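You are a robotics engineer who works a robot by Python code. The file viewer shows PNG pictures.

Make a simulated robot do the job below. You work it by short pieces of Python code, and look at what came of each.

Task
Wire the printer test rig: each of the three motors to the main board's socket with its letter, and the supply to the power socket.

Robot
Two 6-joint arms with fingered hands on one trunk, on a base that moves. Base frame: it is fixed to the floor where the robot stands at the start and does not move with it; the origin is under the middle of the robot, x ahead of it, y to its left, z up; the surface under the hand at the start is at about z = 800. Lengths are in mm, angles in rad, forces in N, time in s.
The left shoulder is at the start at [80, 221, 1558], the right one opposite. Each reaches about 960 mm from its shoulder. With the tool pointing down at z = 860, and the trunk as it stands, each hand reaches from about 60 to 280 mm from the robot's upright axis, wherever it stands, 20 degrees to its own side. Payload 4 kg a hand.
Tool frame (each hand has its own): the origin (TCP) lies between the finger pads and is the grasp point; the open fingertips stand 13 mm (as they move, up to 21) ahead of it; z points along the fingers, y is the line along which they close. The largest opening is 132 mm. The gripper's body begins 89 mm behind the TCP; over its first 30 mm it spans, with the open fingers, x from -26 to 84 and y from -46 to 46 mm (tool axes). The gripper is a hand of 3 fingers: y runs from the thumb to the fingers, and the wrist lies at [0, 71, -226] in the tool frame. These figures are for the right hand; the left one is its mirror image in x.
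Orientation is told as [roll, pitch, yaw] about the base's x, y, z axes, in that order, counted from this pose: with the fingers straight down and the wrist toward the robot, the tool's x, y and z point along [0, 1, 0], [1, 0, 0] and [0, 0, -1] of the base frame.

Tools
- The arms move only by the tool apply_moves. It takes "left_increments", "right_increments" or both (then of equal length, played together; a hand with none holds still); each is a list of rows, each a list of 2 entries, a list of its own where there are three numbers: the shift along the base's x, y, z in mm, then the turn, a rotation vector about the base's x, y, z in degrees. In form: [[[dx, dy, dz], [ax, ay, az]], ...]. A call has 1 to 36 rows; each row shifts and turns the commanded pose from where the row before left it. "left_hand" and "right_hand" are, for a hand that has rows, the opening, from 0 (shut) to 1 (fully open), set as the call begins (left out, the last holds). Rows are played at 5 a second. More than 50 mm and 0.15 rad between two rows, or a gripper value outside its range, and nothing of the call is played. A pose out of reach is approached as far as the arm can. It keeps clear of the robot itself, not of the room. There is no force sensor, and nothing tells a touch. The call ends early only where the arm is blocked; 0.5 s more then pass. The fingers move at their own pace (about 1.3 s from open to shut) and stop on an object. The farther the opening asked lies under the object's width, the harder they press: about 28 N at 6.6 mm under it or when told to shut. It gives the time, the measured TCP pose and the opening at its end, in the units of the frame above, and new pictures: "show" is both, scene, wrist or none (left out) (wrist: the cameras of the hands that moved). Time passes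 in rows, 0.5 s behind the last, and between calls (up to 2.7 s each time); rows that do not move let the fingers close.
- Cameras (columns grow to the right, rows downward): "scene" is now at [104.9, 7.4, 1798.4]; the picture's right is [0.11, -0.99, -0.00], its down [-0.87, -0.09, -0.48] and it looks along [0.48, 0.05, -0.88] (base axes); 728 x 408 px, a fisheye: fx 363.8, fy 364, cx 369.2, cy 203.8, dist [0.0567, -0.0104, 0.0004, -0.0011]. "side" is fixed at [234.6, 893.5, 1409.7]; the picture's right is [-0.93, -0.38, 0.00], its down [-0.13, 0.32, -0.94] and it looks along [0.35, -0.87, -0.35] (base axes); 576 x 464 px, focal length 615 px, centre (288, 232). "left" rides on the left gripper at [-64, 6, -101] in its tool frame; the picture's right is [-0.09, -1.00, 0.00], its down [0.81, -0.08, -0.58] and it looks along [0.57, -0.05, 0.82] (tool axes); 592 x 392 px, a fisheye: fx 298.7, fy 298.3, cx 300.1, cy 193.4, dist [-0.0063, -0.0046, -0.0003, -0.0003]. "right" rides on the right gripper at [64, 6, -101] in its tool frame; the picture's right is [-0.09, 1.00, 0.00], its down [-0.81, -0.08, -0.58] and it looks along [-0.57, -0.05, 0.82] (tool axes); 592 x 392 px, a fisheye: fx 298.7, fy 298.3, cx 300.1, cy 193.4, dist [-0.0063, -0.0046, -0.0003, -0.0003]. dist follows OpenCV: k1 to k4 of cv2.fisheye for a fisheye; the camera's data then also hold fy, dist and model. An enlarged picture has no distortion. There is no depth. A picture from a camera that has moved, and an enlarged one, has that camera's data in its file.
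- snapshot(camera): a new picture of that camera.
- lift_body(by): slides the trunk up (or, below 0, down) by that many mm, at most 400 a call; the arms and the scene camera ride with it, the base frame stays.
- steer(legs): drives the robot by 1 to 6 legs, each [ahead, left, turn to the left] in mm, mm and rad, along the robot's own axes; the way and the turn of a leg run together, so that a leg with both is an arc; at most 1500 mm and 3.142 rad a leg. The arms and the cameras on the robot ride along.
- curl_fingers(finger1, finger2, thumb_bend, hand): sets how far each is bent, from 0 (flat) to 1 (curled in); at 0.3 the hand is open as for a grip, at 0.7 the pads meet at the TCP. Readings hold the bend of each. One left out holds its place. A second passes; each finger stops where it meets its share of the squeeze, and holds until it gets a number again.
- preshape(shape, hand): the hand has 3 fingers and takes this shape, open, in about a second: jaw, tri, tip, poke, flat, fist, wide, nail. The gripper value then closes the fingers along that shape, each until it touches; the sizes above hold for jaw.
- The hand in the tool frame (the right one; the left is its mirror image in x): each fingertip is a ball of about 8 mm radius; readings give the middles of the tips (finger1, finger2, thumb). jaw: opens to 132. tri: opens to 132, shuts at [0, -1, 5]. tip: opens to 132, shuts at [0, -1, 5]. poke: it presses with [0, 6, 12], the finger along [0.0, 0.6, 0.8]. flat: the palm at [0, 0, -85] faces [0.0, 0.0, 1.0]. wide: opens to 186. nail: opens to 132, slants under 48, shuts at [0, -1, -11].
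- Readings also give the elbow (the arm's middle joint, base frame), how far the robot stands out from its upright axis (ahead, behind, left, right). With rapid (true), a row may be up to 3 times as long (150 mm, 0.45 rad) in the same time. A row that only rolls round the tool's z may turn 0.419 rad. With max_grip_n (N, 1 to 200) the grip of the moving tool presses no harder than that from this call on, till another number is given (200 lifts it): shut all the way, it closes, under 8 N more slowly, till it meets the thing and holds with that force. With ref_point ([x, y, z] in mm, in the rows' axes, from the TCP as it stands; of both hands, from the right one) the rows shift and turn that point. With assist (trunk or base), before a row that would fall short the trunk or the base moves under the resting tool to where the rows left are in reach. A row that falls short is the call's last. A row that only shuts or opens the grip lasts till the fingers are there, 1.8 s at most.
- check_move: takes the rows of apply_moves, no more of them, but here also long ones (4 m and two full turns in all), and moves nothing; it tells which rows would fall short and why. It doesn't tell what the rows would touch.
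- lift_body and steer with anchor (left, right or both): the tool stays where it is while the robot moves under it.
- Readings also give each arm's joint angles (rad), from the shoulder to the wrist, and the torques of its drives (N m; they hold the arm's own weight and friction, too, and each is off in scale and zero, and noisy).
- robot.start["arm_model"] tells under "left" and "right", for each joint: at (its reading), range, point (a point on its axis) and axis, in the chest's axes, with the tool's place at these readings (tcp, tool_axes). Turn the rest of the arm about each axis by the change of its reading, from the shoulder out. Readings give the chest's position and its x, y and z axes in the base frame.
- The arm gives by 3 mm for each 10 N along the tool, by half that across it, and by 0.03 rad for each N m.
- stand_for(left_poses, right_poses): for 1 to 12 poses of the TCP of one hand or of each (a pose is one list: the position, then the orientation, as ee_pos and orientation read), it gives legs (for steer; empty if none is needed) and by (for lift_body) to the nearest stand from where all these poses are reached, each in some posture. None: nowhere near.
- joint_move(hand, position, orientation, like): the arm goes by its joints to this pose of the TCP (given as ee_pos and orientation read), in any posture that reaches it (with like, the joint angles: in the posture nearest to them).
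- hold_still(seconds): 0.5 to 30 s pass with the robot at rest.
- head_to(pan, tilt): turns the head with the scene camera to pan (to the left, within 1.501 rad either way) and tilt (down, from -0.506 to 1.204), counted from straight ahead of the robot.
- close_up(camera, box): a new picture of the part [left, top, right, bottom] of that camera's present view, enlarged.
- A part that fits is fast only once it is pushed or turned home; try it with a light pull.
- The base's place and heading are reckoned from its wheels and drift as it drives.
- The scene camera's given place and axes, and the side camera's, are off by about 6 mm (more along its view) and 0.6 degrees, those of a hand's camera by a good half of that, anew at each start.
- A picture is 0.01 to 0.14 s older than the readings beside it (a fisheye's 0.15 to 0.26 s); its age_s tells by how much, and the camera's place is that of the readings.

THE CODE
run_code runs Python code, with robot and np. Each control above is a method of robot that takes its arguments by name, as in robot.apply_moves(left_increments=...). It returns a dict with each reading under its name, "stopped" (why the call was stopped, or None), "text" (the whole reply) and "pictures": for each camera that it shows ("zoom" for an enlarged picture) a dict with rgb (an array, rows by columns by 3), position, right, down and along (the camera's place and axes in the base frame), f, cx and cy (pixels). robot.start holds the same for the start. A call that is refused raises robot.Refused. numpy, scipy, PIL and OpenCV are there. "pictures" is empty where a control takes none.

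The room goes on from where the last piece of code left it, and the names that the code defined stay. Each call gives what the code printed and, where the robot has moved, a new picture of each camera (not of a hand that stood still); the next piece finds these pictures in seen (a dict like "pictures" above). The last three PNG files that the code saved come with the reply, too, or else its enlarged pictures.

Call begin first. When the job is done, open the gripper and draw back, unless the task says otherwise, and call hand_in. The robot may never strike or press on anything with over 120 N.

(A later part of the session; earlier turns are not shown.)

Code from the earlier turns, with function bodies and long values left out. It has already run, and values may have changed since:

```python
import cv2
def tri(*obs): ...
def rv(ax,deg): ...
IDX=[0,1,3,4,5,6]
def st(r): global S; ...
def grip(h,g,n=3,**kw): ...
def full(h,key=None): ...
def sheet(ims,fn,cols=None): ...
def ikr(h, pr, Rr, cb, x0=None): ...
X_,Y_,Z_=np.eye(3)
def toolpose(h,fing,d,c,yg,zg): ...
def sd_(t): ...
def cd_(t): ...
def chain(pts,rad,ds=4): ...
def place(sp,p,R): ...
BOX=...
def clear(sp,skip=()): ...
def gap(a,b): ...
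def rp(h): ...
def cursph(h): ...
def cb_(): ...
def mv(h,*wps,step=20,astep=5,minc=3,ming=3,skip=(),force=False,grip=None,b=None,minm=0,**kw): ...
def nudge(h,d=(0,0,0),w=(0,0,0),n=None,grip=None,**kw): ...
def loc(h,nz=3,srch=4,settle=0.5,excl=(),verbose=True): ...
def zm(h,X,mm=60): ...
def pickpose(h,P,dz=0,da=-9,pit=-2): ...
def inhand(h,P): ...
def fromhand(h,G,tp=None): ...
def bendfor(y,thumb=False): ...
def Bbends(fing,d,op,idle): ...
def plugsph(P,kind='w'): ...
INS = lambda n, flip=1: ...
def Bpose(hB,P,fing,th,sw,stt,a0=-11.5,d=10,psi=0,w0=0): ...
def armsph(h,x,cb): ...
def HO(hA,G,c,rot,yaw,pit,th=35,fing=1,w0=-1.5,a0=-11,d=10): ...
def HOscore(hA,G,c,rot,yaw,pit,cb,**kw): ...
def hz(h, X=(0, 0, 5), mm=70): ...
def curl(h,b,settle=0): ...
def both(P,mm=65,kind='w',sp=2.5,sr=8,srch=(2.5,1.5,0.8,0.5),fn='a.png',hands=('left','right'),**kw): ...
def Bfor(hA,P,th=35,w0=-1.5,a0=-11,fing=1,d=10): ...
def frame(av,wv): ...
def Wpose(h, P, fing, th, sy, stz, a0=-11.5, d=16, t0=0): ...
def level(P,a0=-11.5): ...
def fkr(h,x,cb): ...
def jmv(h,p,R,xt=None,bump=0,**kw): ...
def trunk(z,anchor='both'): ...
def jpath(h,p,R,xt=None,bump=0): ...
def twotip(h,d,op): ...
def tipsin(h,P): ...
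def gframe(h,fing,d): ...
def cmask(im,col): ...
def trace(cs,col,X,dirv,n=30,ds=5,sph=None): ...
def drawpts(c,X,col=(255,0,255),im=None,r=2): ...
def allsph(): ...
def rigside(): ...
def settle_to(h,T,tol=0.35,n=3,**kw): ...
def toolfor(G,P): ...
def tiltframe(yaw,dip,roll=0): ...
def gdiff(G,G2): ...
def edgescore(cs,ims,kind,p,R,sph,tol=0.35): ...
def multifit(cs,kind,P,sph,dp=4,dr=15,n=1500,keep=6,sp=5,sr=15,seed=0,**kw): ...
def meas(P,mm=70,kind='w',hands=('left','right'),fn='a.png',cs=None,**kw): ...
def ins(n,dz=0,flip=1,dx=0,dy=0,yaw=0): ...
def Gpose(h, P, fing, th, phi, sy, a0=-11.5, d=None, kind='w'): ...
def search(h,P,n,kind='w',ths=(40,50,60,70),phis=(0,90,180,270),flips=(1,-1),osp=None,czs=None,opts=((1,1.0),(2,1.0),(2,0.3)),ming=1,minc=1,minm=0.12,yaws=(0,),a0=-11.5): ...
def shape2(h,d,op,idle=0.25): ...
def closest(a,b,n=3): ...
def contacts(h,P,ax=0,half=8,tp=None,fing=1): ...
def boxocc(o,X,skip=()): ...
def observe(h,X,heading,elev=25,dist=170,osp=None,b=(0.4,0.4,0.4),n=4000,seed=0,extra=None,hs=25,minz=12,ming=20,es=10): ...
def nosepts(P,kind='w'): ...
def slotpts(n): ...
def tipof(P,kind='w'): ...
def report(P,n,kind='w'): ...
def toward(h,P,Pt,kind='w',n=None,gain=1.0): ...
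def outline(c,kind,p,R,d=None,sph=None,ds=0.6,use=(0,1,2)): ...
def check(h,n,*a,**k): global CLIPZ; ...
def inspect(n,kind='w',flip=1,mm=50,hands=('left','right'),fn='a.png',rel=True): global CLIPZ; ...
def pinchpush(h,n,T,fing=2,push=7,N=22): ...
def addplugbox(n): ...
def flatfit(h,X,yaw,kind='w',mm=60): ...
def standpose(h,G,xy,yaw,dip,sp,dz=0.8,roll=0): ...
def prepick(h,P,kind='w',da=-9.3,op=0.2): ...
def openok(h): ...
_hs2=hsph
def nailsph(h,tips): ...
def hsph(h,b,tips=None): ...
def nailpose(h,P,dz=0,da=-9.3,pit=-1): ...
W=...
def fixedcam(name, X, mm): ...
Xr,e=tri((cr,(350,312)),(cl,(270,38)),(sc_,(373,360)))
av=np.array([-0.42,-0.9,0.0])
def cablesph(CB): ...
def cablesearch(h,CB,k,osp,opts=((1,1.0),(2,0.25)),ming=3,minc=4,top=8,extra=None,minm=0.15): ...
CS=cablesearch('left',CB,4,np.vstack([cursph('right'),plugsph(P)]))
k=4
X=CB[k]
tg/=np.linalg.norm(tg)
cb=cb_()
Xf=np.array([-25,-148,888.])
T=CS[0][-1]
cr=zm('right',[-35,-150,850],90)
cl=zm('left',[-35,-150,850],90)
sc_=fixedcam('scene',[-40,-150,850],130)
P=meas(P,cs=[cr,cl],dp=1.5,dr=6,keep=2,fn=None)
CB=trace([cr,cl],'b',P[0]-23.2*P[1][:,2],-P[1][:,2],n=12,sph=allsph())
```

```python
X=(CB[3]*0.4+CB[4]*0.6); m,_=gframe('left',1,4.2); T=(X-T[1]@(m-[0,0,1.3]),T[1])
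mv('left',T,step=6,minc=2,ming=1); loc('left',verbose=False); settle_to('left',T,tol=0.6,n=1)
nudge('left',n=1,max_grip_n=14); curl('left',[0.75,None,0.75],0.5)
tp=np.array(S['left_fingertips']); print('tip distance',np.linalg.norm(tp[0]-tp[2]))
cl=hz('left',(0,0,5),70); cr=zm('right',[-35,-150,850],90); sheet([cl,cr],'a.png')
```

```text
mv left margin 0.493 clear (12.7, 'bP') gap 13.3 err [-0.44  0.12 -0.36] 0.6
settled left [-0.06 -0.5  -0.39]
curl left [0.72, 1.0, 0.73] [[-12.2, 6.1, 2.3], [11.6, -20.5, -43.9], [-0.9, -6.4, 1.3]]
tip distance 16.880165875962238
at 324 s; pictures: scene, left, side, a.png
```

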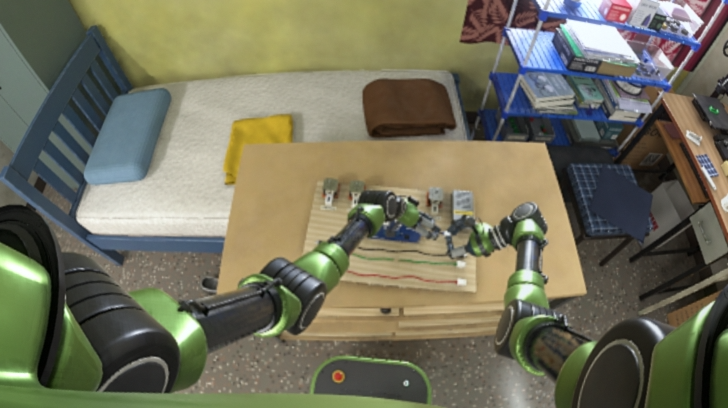

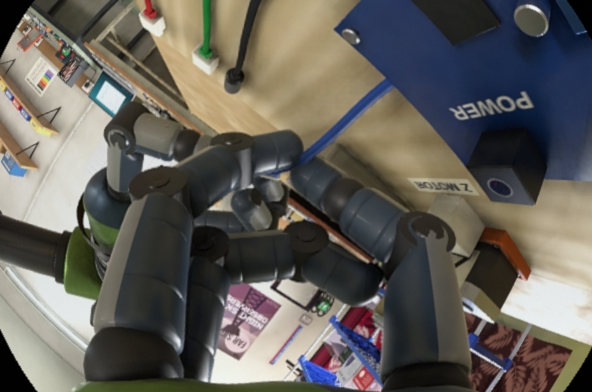

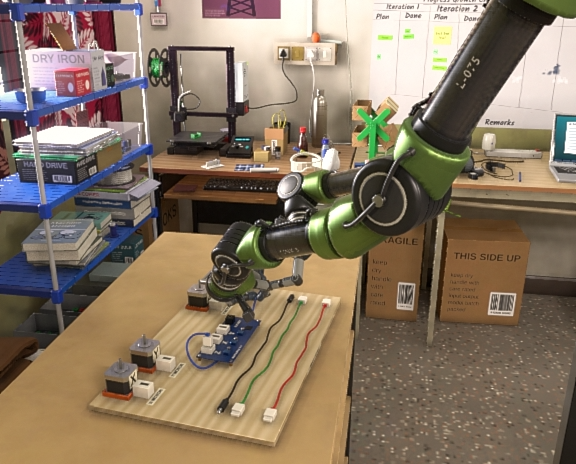

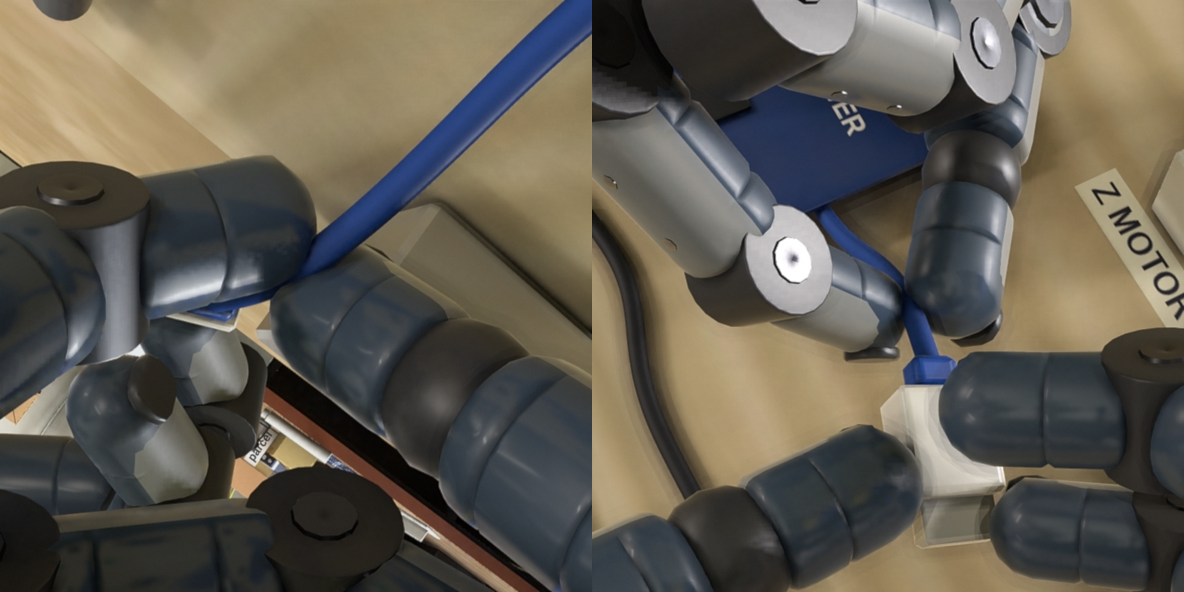

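```python
grip('right',0.33,n=3); t,R=rp('right'); mv('right',(t-R[:,2]*22,R),(t-R[:,2]*60+[-30,-15,25],R),step=12,ming=0)
t,R=rp('left'); m=np.array([-6,0,2.5]); X=t+R@m; print(X)
def pinchto(X,Q): R2=Q@R; return (np.array(X,float)-R2@m,R2)
W=[pinchto([-31,-160,860],rv(X_,15)),pinchto([-28,-167,874],rv(X_,45))]
mv('left',*W,step=6,astep=4); print(S['left_fingertips'])
loc('left'); loc('right',settle=0)
cl=zm('left',[-30,-180,865],90); cr=zm('right',[-30,-180,865],100); sc_=fixedcam('scene',[-10,-50,850],330)
sheet([cl,cr,cv2.resize(sc_['rgb'],(592,592))],'a.png')
```

```text
Traceback (most recent call last):
  File "code91", line 2, in <module>
    grip('right',0.33,n=3); t,R=rp('right'); mv('right',(t-R[:,2]*22,R),(t-R[:,2]*60+[-30,-15,25],R),step=12,ming=0)
                                             ~~^^^^^^^^^^^^^^^^^^^^^^^^^^^^^^^^^^^^^^^^^^^^^^^^^^^^^^^^^^^^^^^^^^^^^
  File "code30", line 59, in mv
    if not force and (m<minm or cl[0]<minc or g<ming): raise RuntimeError('path %s margin %s clear %s gap %s q %s'%(h,m,cl,g,x))
                                                       ^^^^^^^^^^^^^^^^^^^^^^^^^^^^^^^^^^^^^^^^^^^^^^^^^^^^^^^^^^^^^^^^^^^^^^^^^
RuntimeError: path right margin -0.325 clear (17.2, 'sup') gap 22.3 q [ 0.44  0.1   1.36  0.73 -2.01 -0.19]
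at 330 s; pictures: scene, right, side
```

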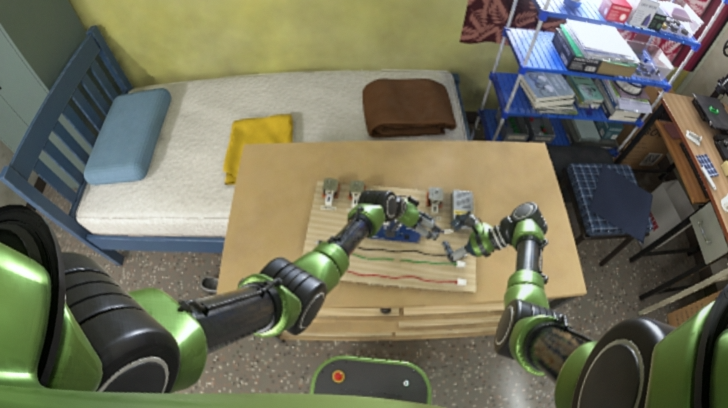

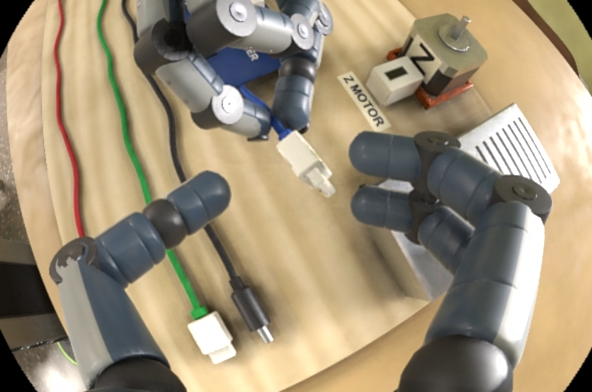

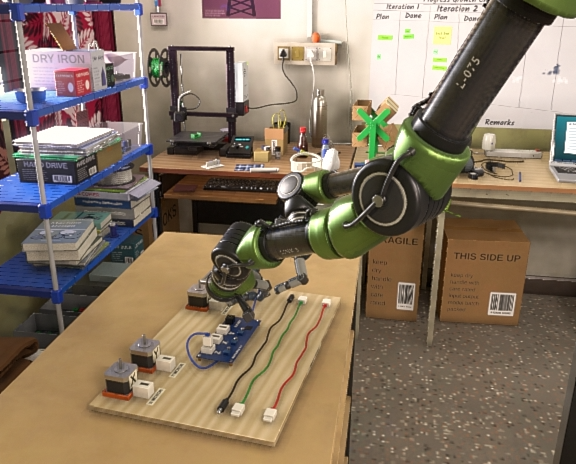

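```python
t,R=rp('right'); mv('right',(t-R[:,2]*20,rv(Y_,-6)@R),(t-R[:,2]*55+[-15,-15,15],rv(Z_,8)@rv(Y_,-22)@R),step=12,ming=0)
t,R=rp('left'); m=np.array([-6,0,2.5]); X=t+R@m; print(X)
def pinchto(X,Q): R2=Q@R; return (np.array(X,float)-R2@m,R2)
W=[pinchto([-31,-160,860],rv(X_,15)),pinchto([-28,-167,874],rv(X_,45))]
mv('left',*W,step=6,astep=4); print(S['left_fingertips'])
loc('left'); loc('right',settle=0)
cl=zm('left',[-30,-180,865],90); cr=zm('right',[-30,-180,865],100); sc_=fixedcam('scene',[-10,-50,850],330)
sheet([cl,cr,cv2.resize(sc_['rgb'],(592,592))],'a.png')
```

```text
mv right margin 0.111 clear (17.6, 'sup') gap 21.4 err [-0.67  0.47 -1.25] 0.3
[ -32.13 -143.81  848.26]
mv left margin 0.177 clear (24.3, 'bP') gap 26.7 err [ 0.44 -1.63 -0.63] 0.2
[[-12.2, 6.1, 2.3], [11.6, -20.5, -43.9], [0.1, -6.3, 2.3]]
loc left [ -22.79 -172.33  877.43] off [-0.34 -0.58  0.17] sd [0.07 0.04 0.14] vs read [0.98 0.8  1.04] n 9 res 0.17
loc right [ -75.15 -222.1   908.32] off [-0.18  0.47  0.65] sd [0.2  0.39 0.3 ] vs read [ 1.1  -0.25  1.03] n 14 res 0.16
scene off [ 8.21 -3.53  0.  ] 4 [0.6  0.25 0.  ]
at 336 s; pictures: scene, right, left, side, a.png
```

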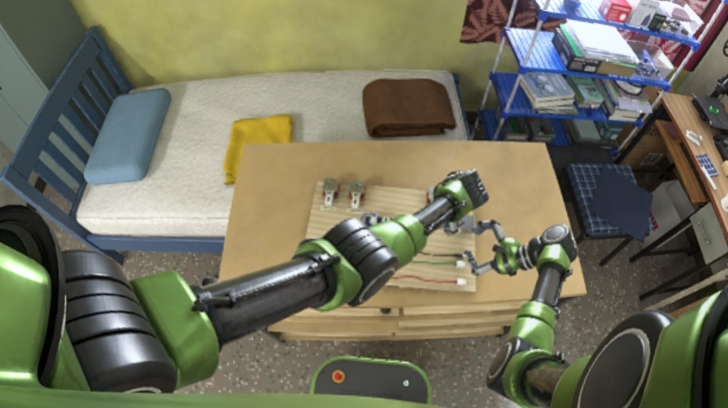

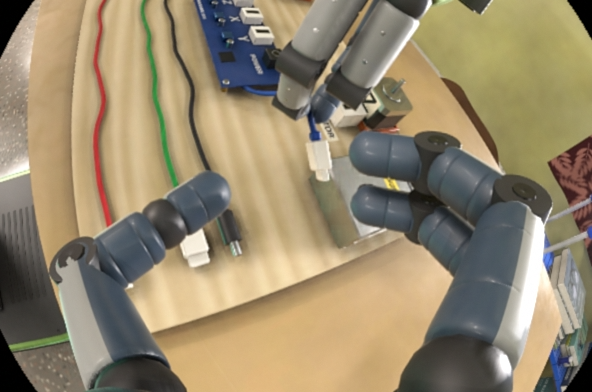

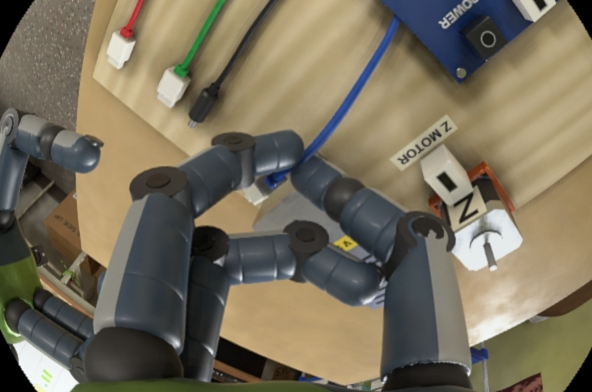

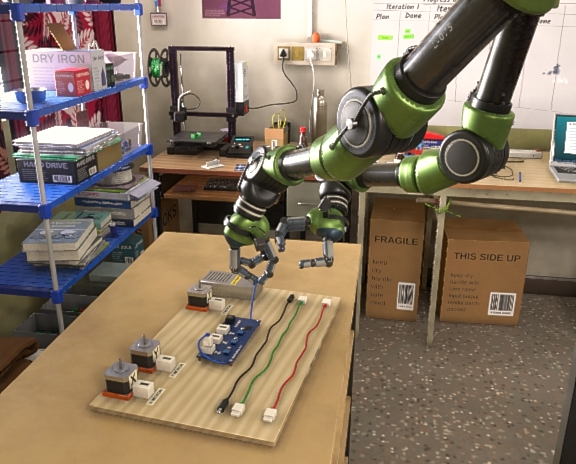

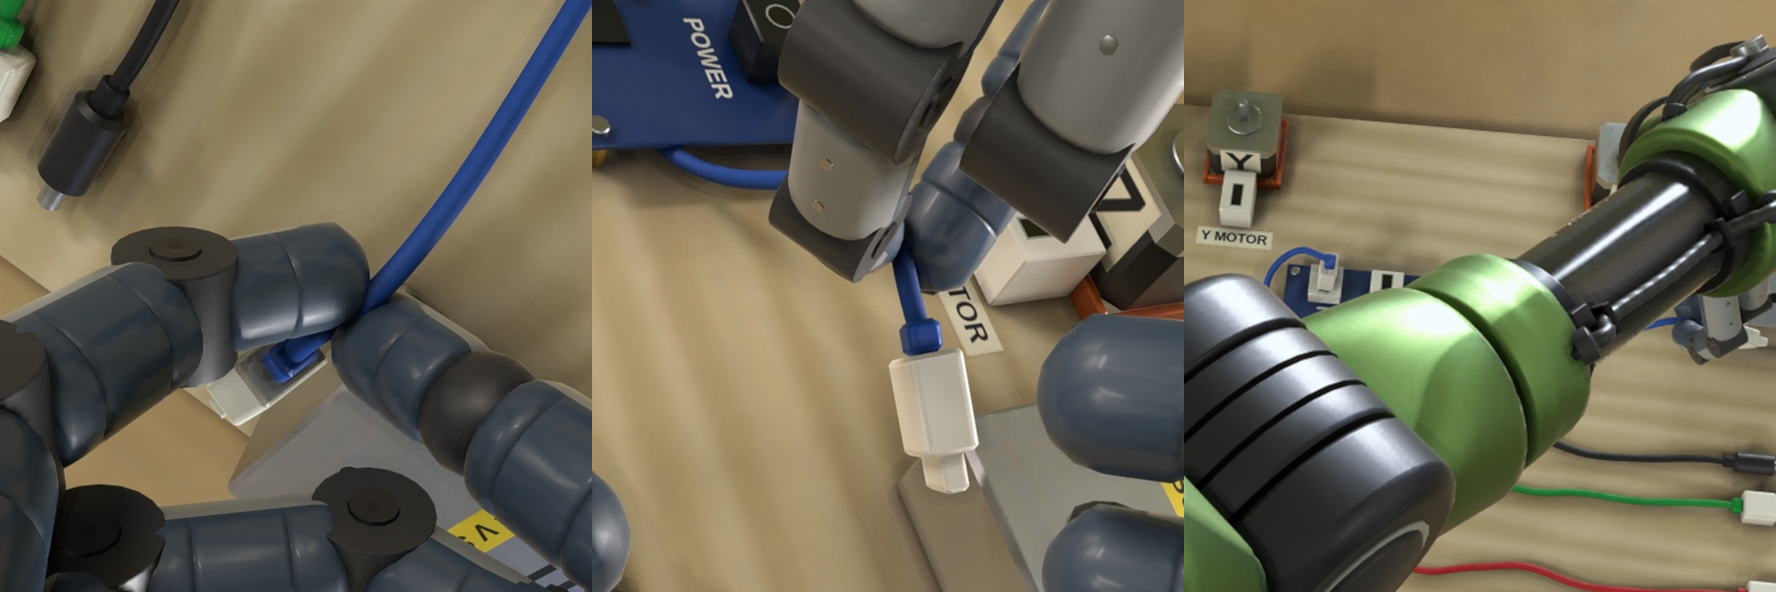

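```python
Xr,e=tri((cl,(287,352)),(cr,(328,322))); Xn,e2=tri((cl,(228,412)),(cr,(356,485))); print(Xr,e,Xn,e2)
av=(Xn-Xr)/np.linalg.norm(Xn-Xr); print(av)
vd=(cr['position']-Xr); P=meas((Xr+av*23,frame(av,vd+0.3*np.cross(av,vd))),cs=[cr,cl],dp=2,dr=20,keep=4,fn=None); print(P[1])
s_=fixedcam('side',[0,40,840],90)
sheet(meas.ims+[s_],'a.png')
search('right',P,'mZ',osp=cursph('left'),ming=1,ths=(30,45,60,75),phis=(0,180),minc=0.5,a0=-11)
```

```text
[ -28.37 -184.86  871.24] [0.55 0.55] [ -27.66 -212.68  860.87] [1.3 1.3]
[ 0.02 -0.94 -0.35]
multifit [np.float32(0.91), np.float32(0.91), np.float32(0.91), np.float32(0.91), np.float32(0.91), np.float32(0.84)] p [ -26.78 -205.69  859.72] w [-0.294, -0.448, 0.844] a [0.039, -0.888, -0.458] spread [0.02 0.01 0.02]
[[-0.29 -0.95  0.04]
 [-0.45  0.1  -0.89]
 [ 0.84 -0.28 -0.46]]
side off [1.26 2.74 0.  ] 18 [0.78 0.43 0.  ]
at 336 s; pictures: a.png
```

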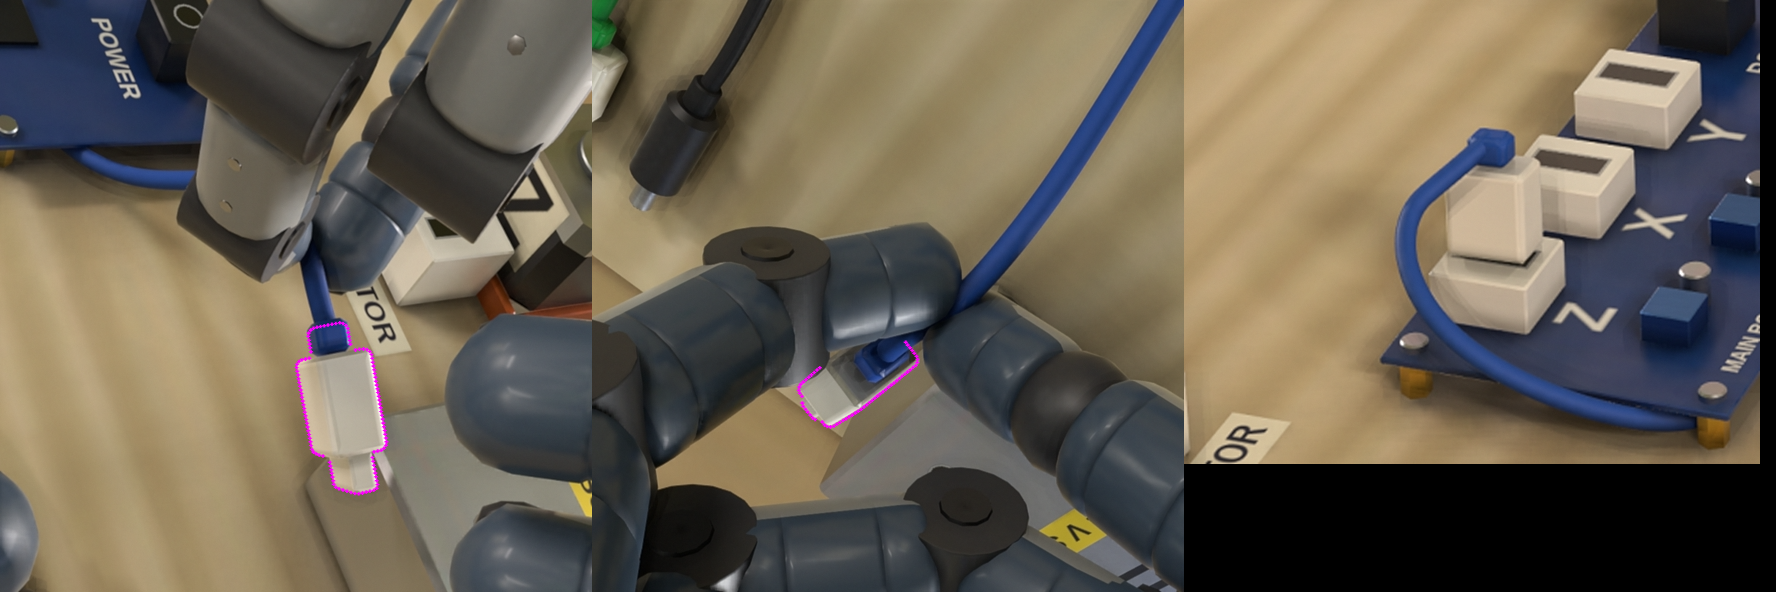

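```python
tL,RL=rp('left'); XL=tL+RL@m; spL=hsph('left',S['left_bend'],S['left_fingertips']); x0=np.array(S['left_joint angles'])[IDX]; cb=cb_()
tgc=(P[0]-23*P[1][:,2]-XL); print(XL,np.linalg.norm(tgc)); tgc/=np.linalg.norm(tgc); print(tgc)
def bopts(h,Pp,n,osp,ths=(45,58,70,80),a0=-10.5,opts=((1,1.0),(2,0.25)),phis=(0,180),kind='w',yaws=(0,),flips=(1,-1)):
    cb=cb_(); out=[]
    for fing,idle in opts:
      for phi in phis:
        for sy in [1,-1]:
          for th in ths:
            p,R,d=Gpose(h,Pp,fing,th,phi,sy,a0=a0,kind=kind); sp=_hs2(h,Bbends(fing,d,4,idle)); c1=clear(place(sp,p,R))[0]
            if c1<1: continue
            g=min(gap(osp,place(sp,p-R[:,2]*k,R)) for k in [0,10,25]) if osp is not None else 30
            if g<0: continue
            x1,m1=ikr(h,p,R,cb)
            if m1<0.1: continue
            for fl in flips:
              for yw in yaws:
                p2,R2,_=Gpose(h,ins(n,0,fl,yaw=yw),fing,th,phi,sy,a0=a0,kind=kind); c2=clear(place(_hs2(h,Bbends(fing,d,2,idle)),p2,R2))[0]
                if c2<0.8: continue
                x2,m2=ikr(h,p2,R2,cb,x1)
                if m2>0.1 and abs(x2[4])>0.2 and abs(x1[4])>0.2 and x1[4]*x2[4]>0: out.append((round(min(g,6)/6+min(m1,m2,0.4)+min(c2,3)/10-0.1*np.abs(x2-x1).max(),2),fing,phi,sy,th,fl,yw,round(g,1),c1,c2,round(min(m1,m2),2),x1,x2))
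    return sorted(out,key=lambda o:-o[0])
for rot in [20,40,55]:
    for roll in [30,60,90,120]:
        Q=rv(X_,rot); Xf=np.array([-25,-150,888.]); R2=rv(Q@tgc,roll)@Q@RL; t2=Xf-R2@m; x,mm_=ikr('left',t2,R2,cb,x0); q=place(spL,t2,R2)
        if mm_<0.1 or clear(q)[0]<5: print(rot,roll,'A no',round(mm_,2),clear(q)); continue
        Pp=(Xf+Q@(P[0]-XL),Q@P[1]); o=bopts('right',Pp,'mZ',np.vstack([q,armsph('left',x,cb)]))
        print(rot,roll,round(mm_,2),x,R2[:,2],o[:2])
```

```text
[ -26.47 -167.85  874.5 ] 17.96703843297768
[-0.07 -0.97 -0.24]
20 30 0.48 [-0.91  0.5   0.78 -1.14 -1.15 -1.43] [ 0.35  0.1  -0.93] []
20 60 0.56 [-0.96  0.29  0.86 -1.76 -0.98 -0.97] [ 0.71 -0.09 -0.7 ] []
20 90 A no -0.5 (40.7, 'rig')
20 120 A no -3.52 (-53.6, 'table')
40 30 A no -1.54 (50.8, 'sup')
40 60 0.3 [-1.    0.44  0.6  -1.79 -1.07 -1.21] [ 0.71  0.16 -0.68] []
40 90 0.26 [-0.9   0.3   0.56 -2.56 -1.05 -0.66] [ 0.88 -0.21 -0.43] [(np.float64(1.31), 2, 180, 1, 70, 1, 0, 10.6, 24.6, 1.8, np.float64(0.25), array([ 0.2 ,  0.26,  1.06,  0.44, -1.76, -0.71]), array([-0.11,  0.04,  1.06,  1.2 , -0.52, -0.09])), (np.float64(1.28), 2, 180, 1, 58, 1, 0, 7.6, 24.6, 1.9, np.float64(0.2), array([ 0.11,  0.24,  1.18,  0.3 , -1.81, -0.51]), array([-0.1 ,  0.05,  1.18,  0.82, -0.72,  0.39]))]
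40 120 A no -2.65 (-14.3, 'rig')
55 30 A no -2.9 (49.8, 'sup')
55 60 A no -0.72 (49.5, 'sup')
55 90 0.36 [-0.92  0.27  0.67 -2.5  -0.88 -0.97] [ 0.88 -0.09 -0.47] [(np.float64(1.37), 2, 180, 1, 70, 1, 0, 10.6, 26.0, 1.8, np.float64(0.31), array([ 0.27,  0.38,  0.72,  0.62, -1.7 , -0.93]), array([-0.11,  0.04,  1.06,  1.2 , -0.52, -0.09])), (np.float64(1.32), 2, 180, 1, 58, 1, 0, 7.6, 27.3, 1.9, np.float64(0.24), array([ 0.2 ,  0.3 ,  0.97,  0.5 , -1.77, -0.7 ]), array([-0.1 ,  0.05,  1.18,  0.82, -0.72,  0.39]))]
55 120 A no -1.77 (26.0, 'rig')
at 336 s; pictures: none, as the robot has not moved
```

```python
t,R=rp('right'); mv('right',(t+[20,-60,10],R))
def Aw(rot,roll,Xf):
    Q=rv(X_,rot); R2=rv(Q@tgc,roll)@Q@RL; return (np.array(Xf,float)-R2@m,R2)
W=[Aw(8,30,[-26,-162,880]),Aw(25,60,[-25,-155,885]),Aw(48,88,[-25,-150,888])]
mv('left',*W,step=6,astep=4); print(S['left_fingertips'])
Q=rv(X_,48); Pp=(np.array([-25,-150,888.])+Q@(P[0]-XL),Q@P[1])
shape2('right',10,6)
loc('left'); loc('right',settle=0); P=meas(Pp,mm=90,dp=3,dr=18,keep=4); print(P[1])
```

```text
mv right margin 0.055 clear (76.7, 'rig') gap 34.7 err [ 1.27 -0.14  0.47] 0.2
mv left margin 0.345 clear (30.4, 'sup') gap 76.6 err [-1.82 -0.16 -0.36] 0.3
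[[-12.2, 6.1, 2.3], [11.6, -20.5, -43.9], [0.1, -6.3, 2.3]]
curl right [0.61, 0.64, 0.5] [[11.4, 28.9, -6.9], [-12.2, 24.7, -7.2], [0.1, -24.6, -5.3]]
loc left [ -30.91 -154.94  888.01] off [-0.06 -1.02  0.77] sd [0.17 0.03 0.2 ] vs read [-0.18  0.49  0.92] n 9 res 0.23
loc right [ -54.35 -282.21  918.62] off [-0.86  1.11  1.19] sd [0.23 0.2  0.29] vs read [-0.32 -0.49 -0.07] n 12 res 0.46
multifit [np.float32(0.88), np.float32(0.88), np.float32(0.88), np.float32(0.88), np.float32(0.88), np.float32(0.88)] p [ -27.93 -162.77  849.77] w [-0.282, -0.922, 0.265] a [-0.002, -0.275, -0.961] spread [0.01 0.02 0.09]
[[-0.28 -0.96 -0.  ]
 [-0.92  0.27 -0.28]
 [ 0.26 -0.08 -0.96]]
at 348 s; pictures: scene, right, left, side, a.png
```

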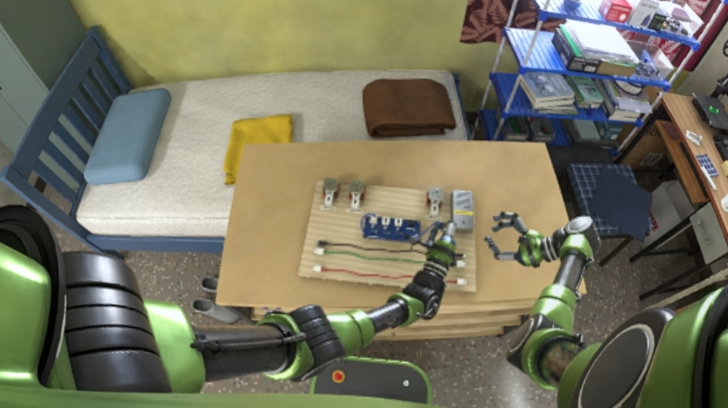

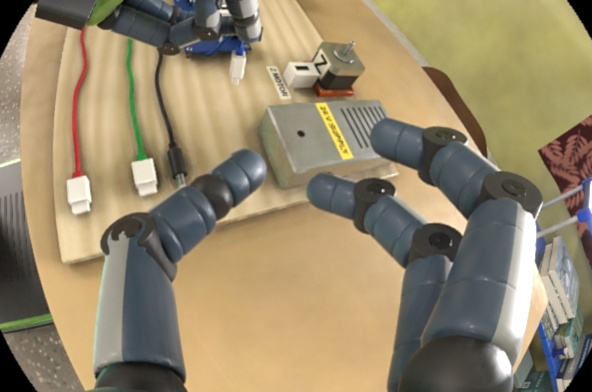

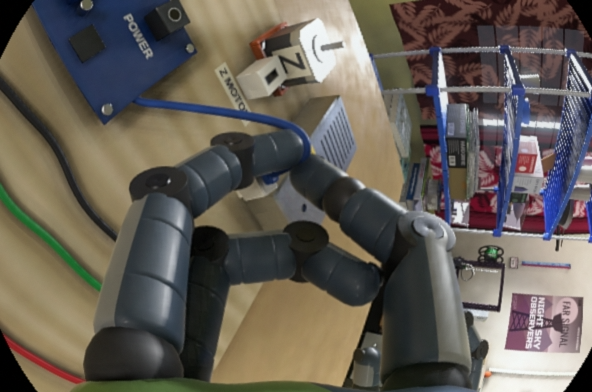

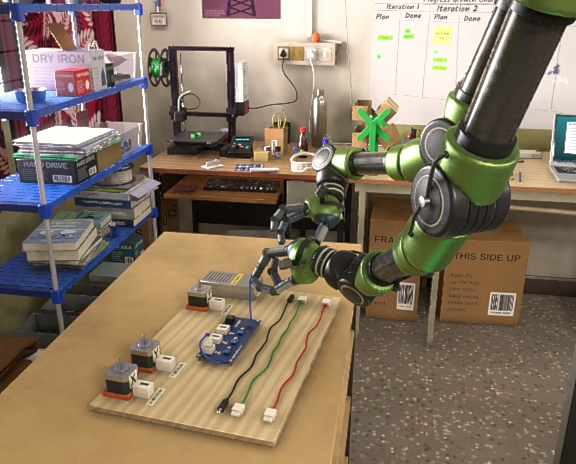

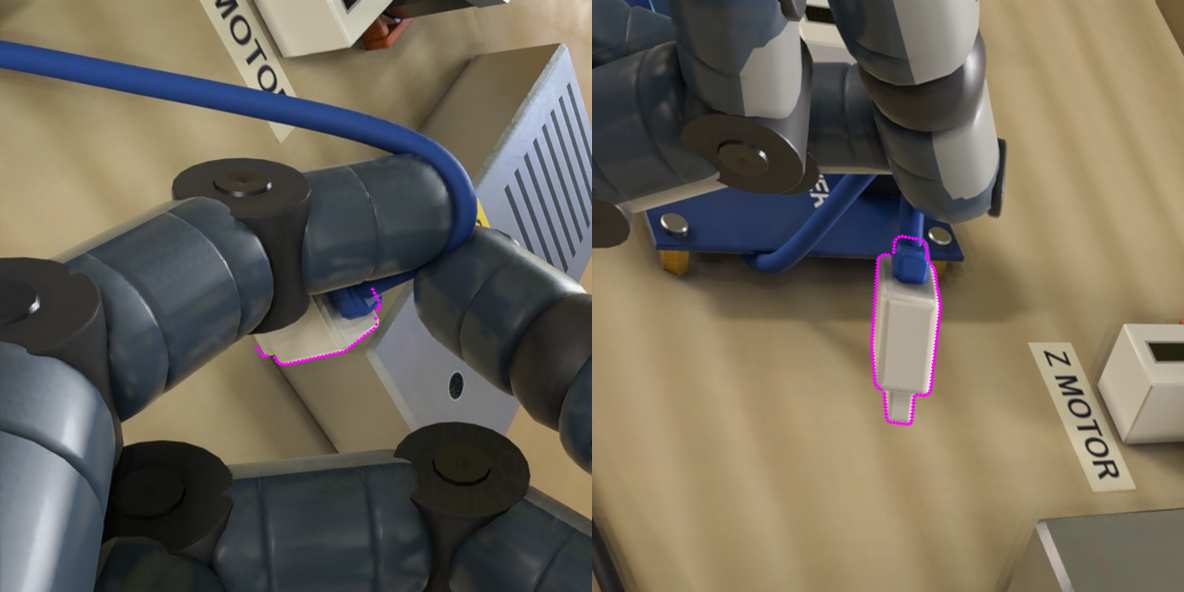

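```python
print(S['right_bend'],S['right_fingertips'],S['right_shape'])
st(robot.hold_still(seconds=1)); print(S['right_bend'],S['right_fingertips'])
shape2('right',10,5); print(S['right_bend'],S['right_fingertips'])
osp=np.vstack([cursph('left'),armsph('left',np.array(S['left_joint angles'])[IDX],cb_())])
for o in bopts('right',P,'mZ',osp,ths=(45,52,58,65),a0=-11.5)[:5]: print(o)
sheet([full('right')],'a.png')
```

```text
[0.51, 0.68, 0.63] [[12.7, 39.8, 0.3], [-11.6, 14.8, 2.2], [-0.2, -18.4, 3.7]] fingers
[0.47, 0.64, 0.63] [[12.0, 46.2, 3.2], [-12.2, 17.2, 5.1], [-0.2, -18.4, 3.7]]
curl right [0.44, 0.65, 0.65] [[11.5, 51.0, 4.4], [-12.0, 16.0, 5.1], [0.3, -16.8, 3.7]]
[0.44, 0.65, 0.65] [[11.0, 52.0, 4.0], [-12.0, 16.0, 5.1], [0.3, -16.8, 3.7]]
(np.float64(1.38), 2, 180, 1, 65, 1, 0, 7.9, 27.6, 2.7, np.float64(0.23), array([ 0.19,  0.31,  0.98,  0.47, -1.78, -0.69]), array([-0.1 ,  0.04,  1.11,  1.01, -0.59,  0.15]))
(np.float64(1.09), 2, 180, 1, 58, 1, 0, 4.4, 27.7, 2.8, np.float64(0.19), array([ 0.14,  0.29,  1.06,  0.39, -1.81, -0.57]), array([-0.1 ,  0.06,  1.17,  0.82, -0.72,  0.39]))
at 352 s; pictures: scene, right, side, a.png
```

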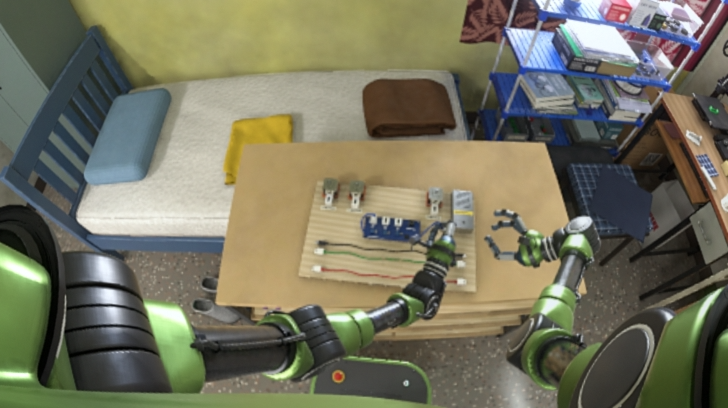

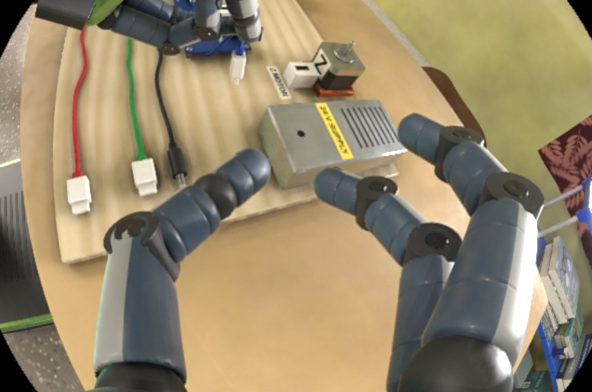

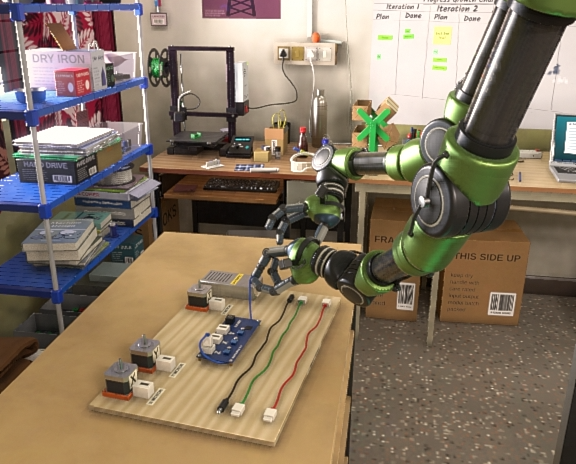

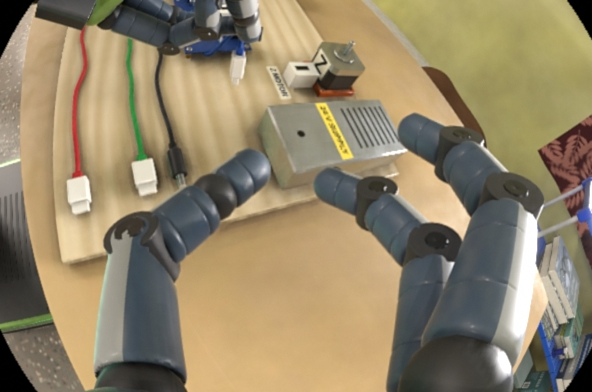

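```python
import inspect as _ins
nudge('right',n=1,max_grip_n=22)
shape2('right',10,5)
print(S['right_bend'],S['right_fingertips'], rp('right'))
```

```text
curl right [0.26, 0.65, 0.65] [[12.1, 78.8, 2.7], [-12.0, 16.0, 5.1], [0.3, -16.8, 3.7]]
[0.26, 0.65, 0.65] [[12.1, 78.8, 2.7], [-12.0, 16.0, 5.1], [0.3, -16.8, 3.7]] (array([ -54.02, -281.72,  918.69]), array([[-0.18,  0.84,  0.52],
       [ 0.62, -0.31,  0.72],
       [ 0.77,  0.45, -0.46]]))
at 354 s; pictures: scene, right, side
```

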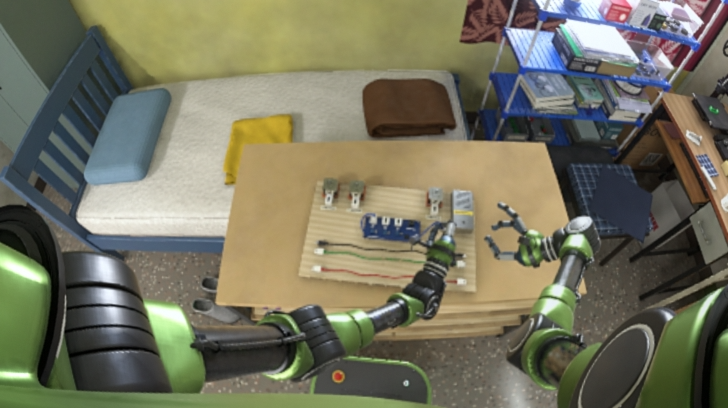

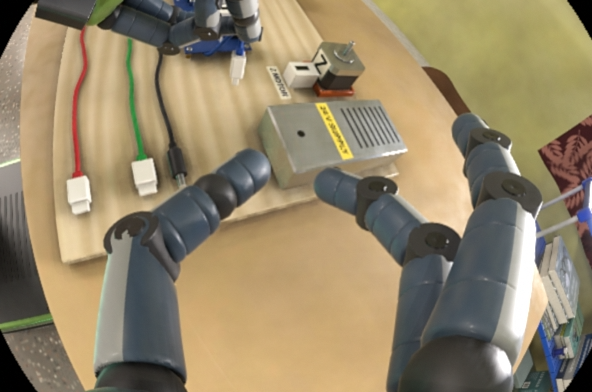

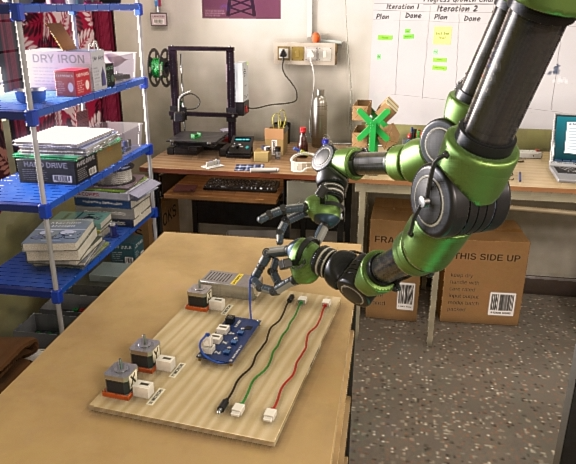

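```python
loc('left'); loc('right',settle=0)
print(P)
P=meas(P,mm=70,dp=2,dr=8)
print(P)
o=bopts('right',P,'mZ',cursph('left'),ths=(55,60,65,70),a0=-11.5,opts=((2,0.25),),phis=(0,180))
for e in o[:6]: print(e)
```

```text
loc left [ -30.91 -154.93  888.02] off [-0.06 -1.    0.77] sd [0.16 0.03 0.2 ] vs read [-0.18  0.5   0.93] n 9 res 0.24
loc right [ -54.36 -282.2   918.62] off [-0.86  1.21  1.2 ] sd [0.23 0.2  0.29] vs read [-0.33 -0.49 -0.07] n 12 res 0.46
(array([ -27.93, -162.77,  849.77]), array([[-0.28, -0.96, -0.  ],
       [-0.92,  0.27, -0.28],
       [ 0.26, -0.08, -0.96]]))
multifit [np.float32(0.89), np.float32(0.89), np.float32(0.89), np.float32(0.89), np.float32(0.89), np.float32(0.89)] p [ -27.91 -162.78  849.81] w [-0.287, -0.919, 0.27] a [-0.001, -0.281, -0.96] spread [0.   0.01 0.  ]
(array([ -27.91, -162.78,  849.81]), array([[-0.29, -0.96, -0.  ],
       [-0.92,  0.28, -0.28],
       [ 0.27, -0.08, -0.96]]))
(np.float64(1.4), 2, 180, 1, 70, 1, 0, 9.4, 27.4, 2.7, np.float64(0.25), array([ 0.22,  0.32,  0.92,  0.52, -1.76, -0.76]), array([-0.11,  0.04,  1.05,  1.2 , -0.52, -0.09]))
(np.float64(1.38), 2, 180, 1, 65, 1, 0, 7.7, 27.7, 2.7, np.float64(0.23), array([ 0.19,  0.3 ,  0.99,  0.47, -1.78, -0.68]), array([-0.1 ,  0.04,  1.11,  1.01, -0.59,  0.15]))
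(np.float64(1.23), 2, 180, 1, 60, 1, 0, 5.1, 27.7, 2.8, np.float64(0.2), array([ 0.16,  0.29,  1.05,  0.41, -1.8 , -0.6 ]), array([-0.1 ,  0.05,  1.16,  0.87, -0.68,  0.33]))
(np.float64(0.77), 2, 180, 1, 55, 1, 0, 2.5, 27.7, 2.8, np.float64(0.18), array([ 0.12,  0.28,  1.09,  0.36, -1.83, -0.52]), array([-0.09,  0.07,  1.18,  0.77, -0.78,  0.47]))
at 355 s; pictures: scene, side, a.png
```

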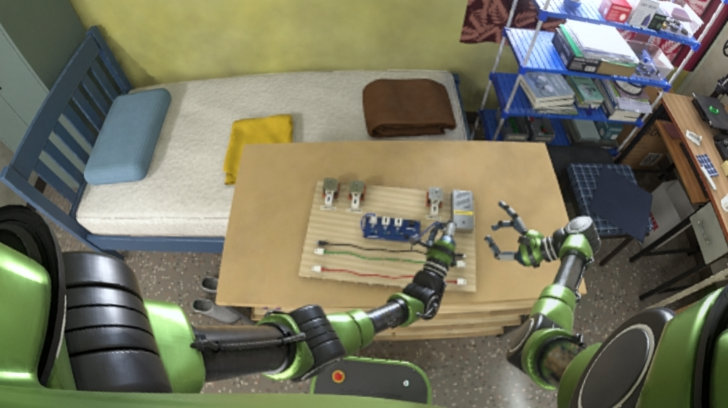

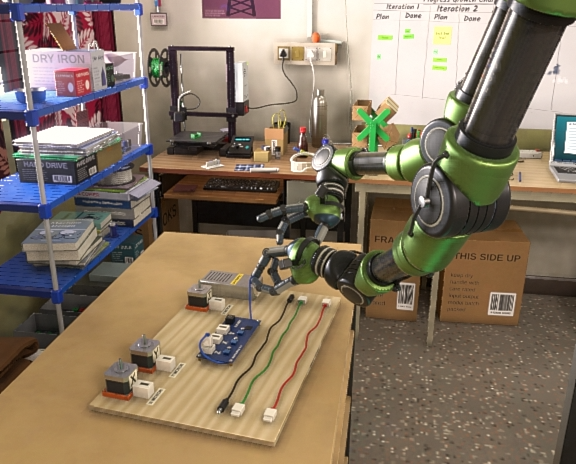

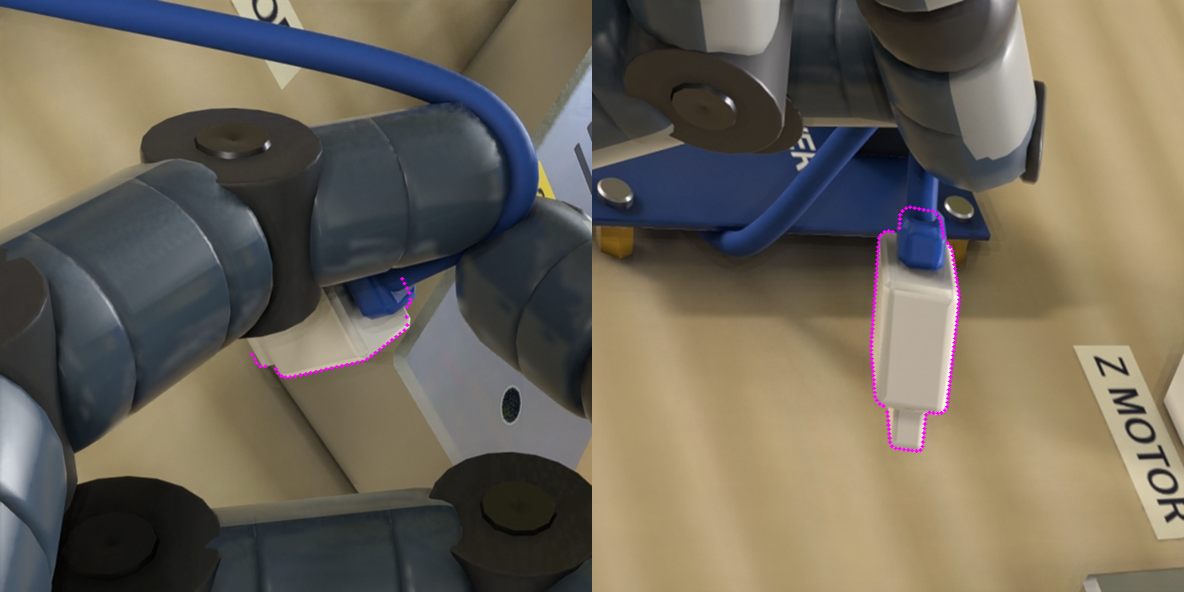

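```python
T=Gpose('right',P,2,65,180,1,a0=-11.5)[:2]
print(T)
pre=(T[0]-T[1][:,2]*25,T[1])
mv('right',(T[0]-T[1][:,2]*60,T[1]),pre,step=15)
loc('right'); loc('left',settle=0)
P=meas(P,mm=70,dp=2,dr=8)
```

```text
(array([ -30.98, -158.64,  867.83]), array([[-0.34,  0.89,  0.3 ],
       [ 0.71,  0.03,  0.7 ],
       [ 0.62,  0.45, -0.65]]))
mv right margin 0.054 clear (31.4, 'sup') gap 7.7 err [-0.86  0.4  -0.31] 0.2
loc right [ -38.18 -175.72  882.95] off [-0.09  0.32 -0.18] sd [0.17 0.06 0.22] vs read [ 1.4   0.15 -0.64] n 4 res 0.13
loc left [ -30.87 -154.87  887.98] off [-0.02 -0.94  0.74] sd [0.16 0.03 0.2 ] vs read [-0.25  0.47  0.89] n 9 res 0.24
multifit [np.float32(0.88), np.float32(0.88), np.float32(0.88), np.float32(0.88), np.float32(0.88), np.float32(0.88)] p [ -27.92 -162.64  850.03] w [-0.277, -0.921, 0.275] a [-0.005, -0.284, -0.959] spread [0.01 0.02 0.01]
at 358 s; pictures: scene, right, side, a.png
```

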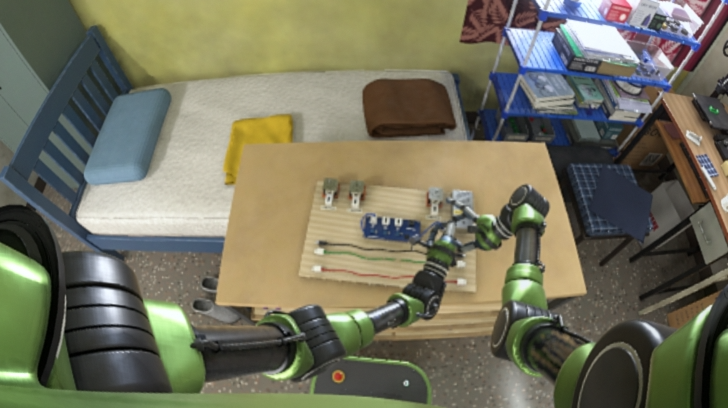

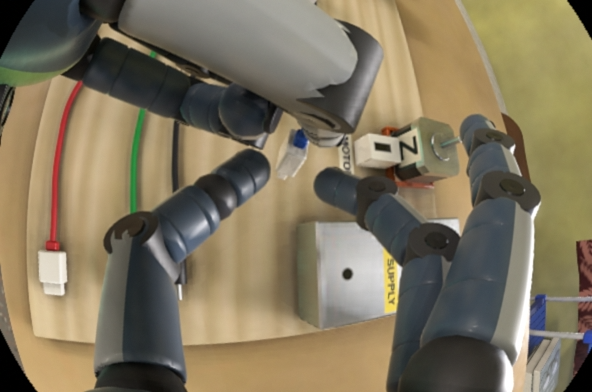

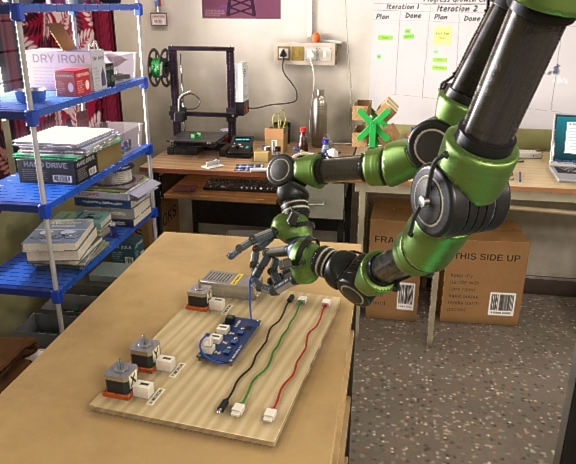

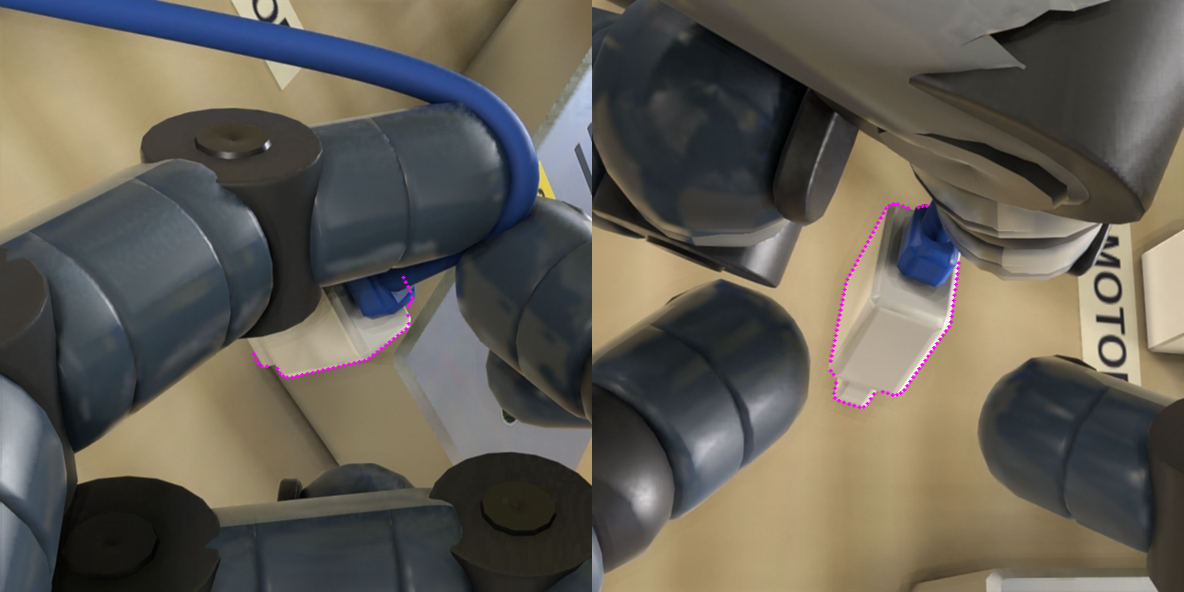

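```python
T=Gpose('right',P,2,65,180,1,a0=-11.5)[:2]
mv('right',T,step=6)
loc('right',verbose=True); settle_to('right',T,tol=0.4,n=2)
P=meas(P,mm=60,dp=1.5,dr=6)
print(contacts('right',P,ax=1,half=5,fing=2)); print(tipsin('right',P))
```

```text
mv right margin 0.185 clear (27.4, 'sup') gap 7.6 err [-1.39  0.8  -0.67] 0.4
loc right [ -30.7  -157.75  867.57] off [-0.5   0.48 -0.44] sd [0.54 0.24 0.86] vs read [1.31 0.15 0.27] n 2 res 0.23
settled right [ 0.42  0.25 -0.62]
multifit [np.float32(0.79), np.float32(0.79), np.float32(0.79), np.float32(0.79), np.float32(0.79), np.float32(0.79)] p [ -27.8  -162.77  850.13] w [-0.307, -0.909, 0.282] a [-0.011, -0.293, -0.956] spread [0.01 0.01 0.02]
[[  0.1  -12.3  -11.97  10.89]
 [  1.11  13.3  -11.96 -11.72]]
[[-19.67 -61.51 -63.  ]
 [ -0.71 -16.77 -14.31]
 [  2.56  17.75  -9.92]]
at 362 s; pictures: scene, right, side, a.png
```

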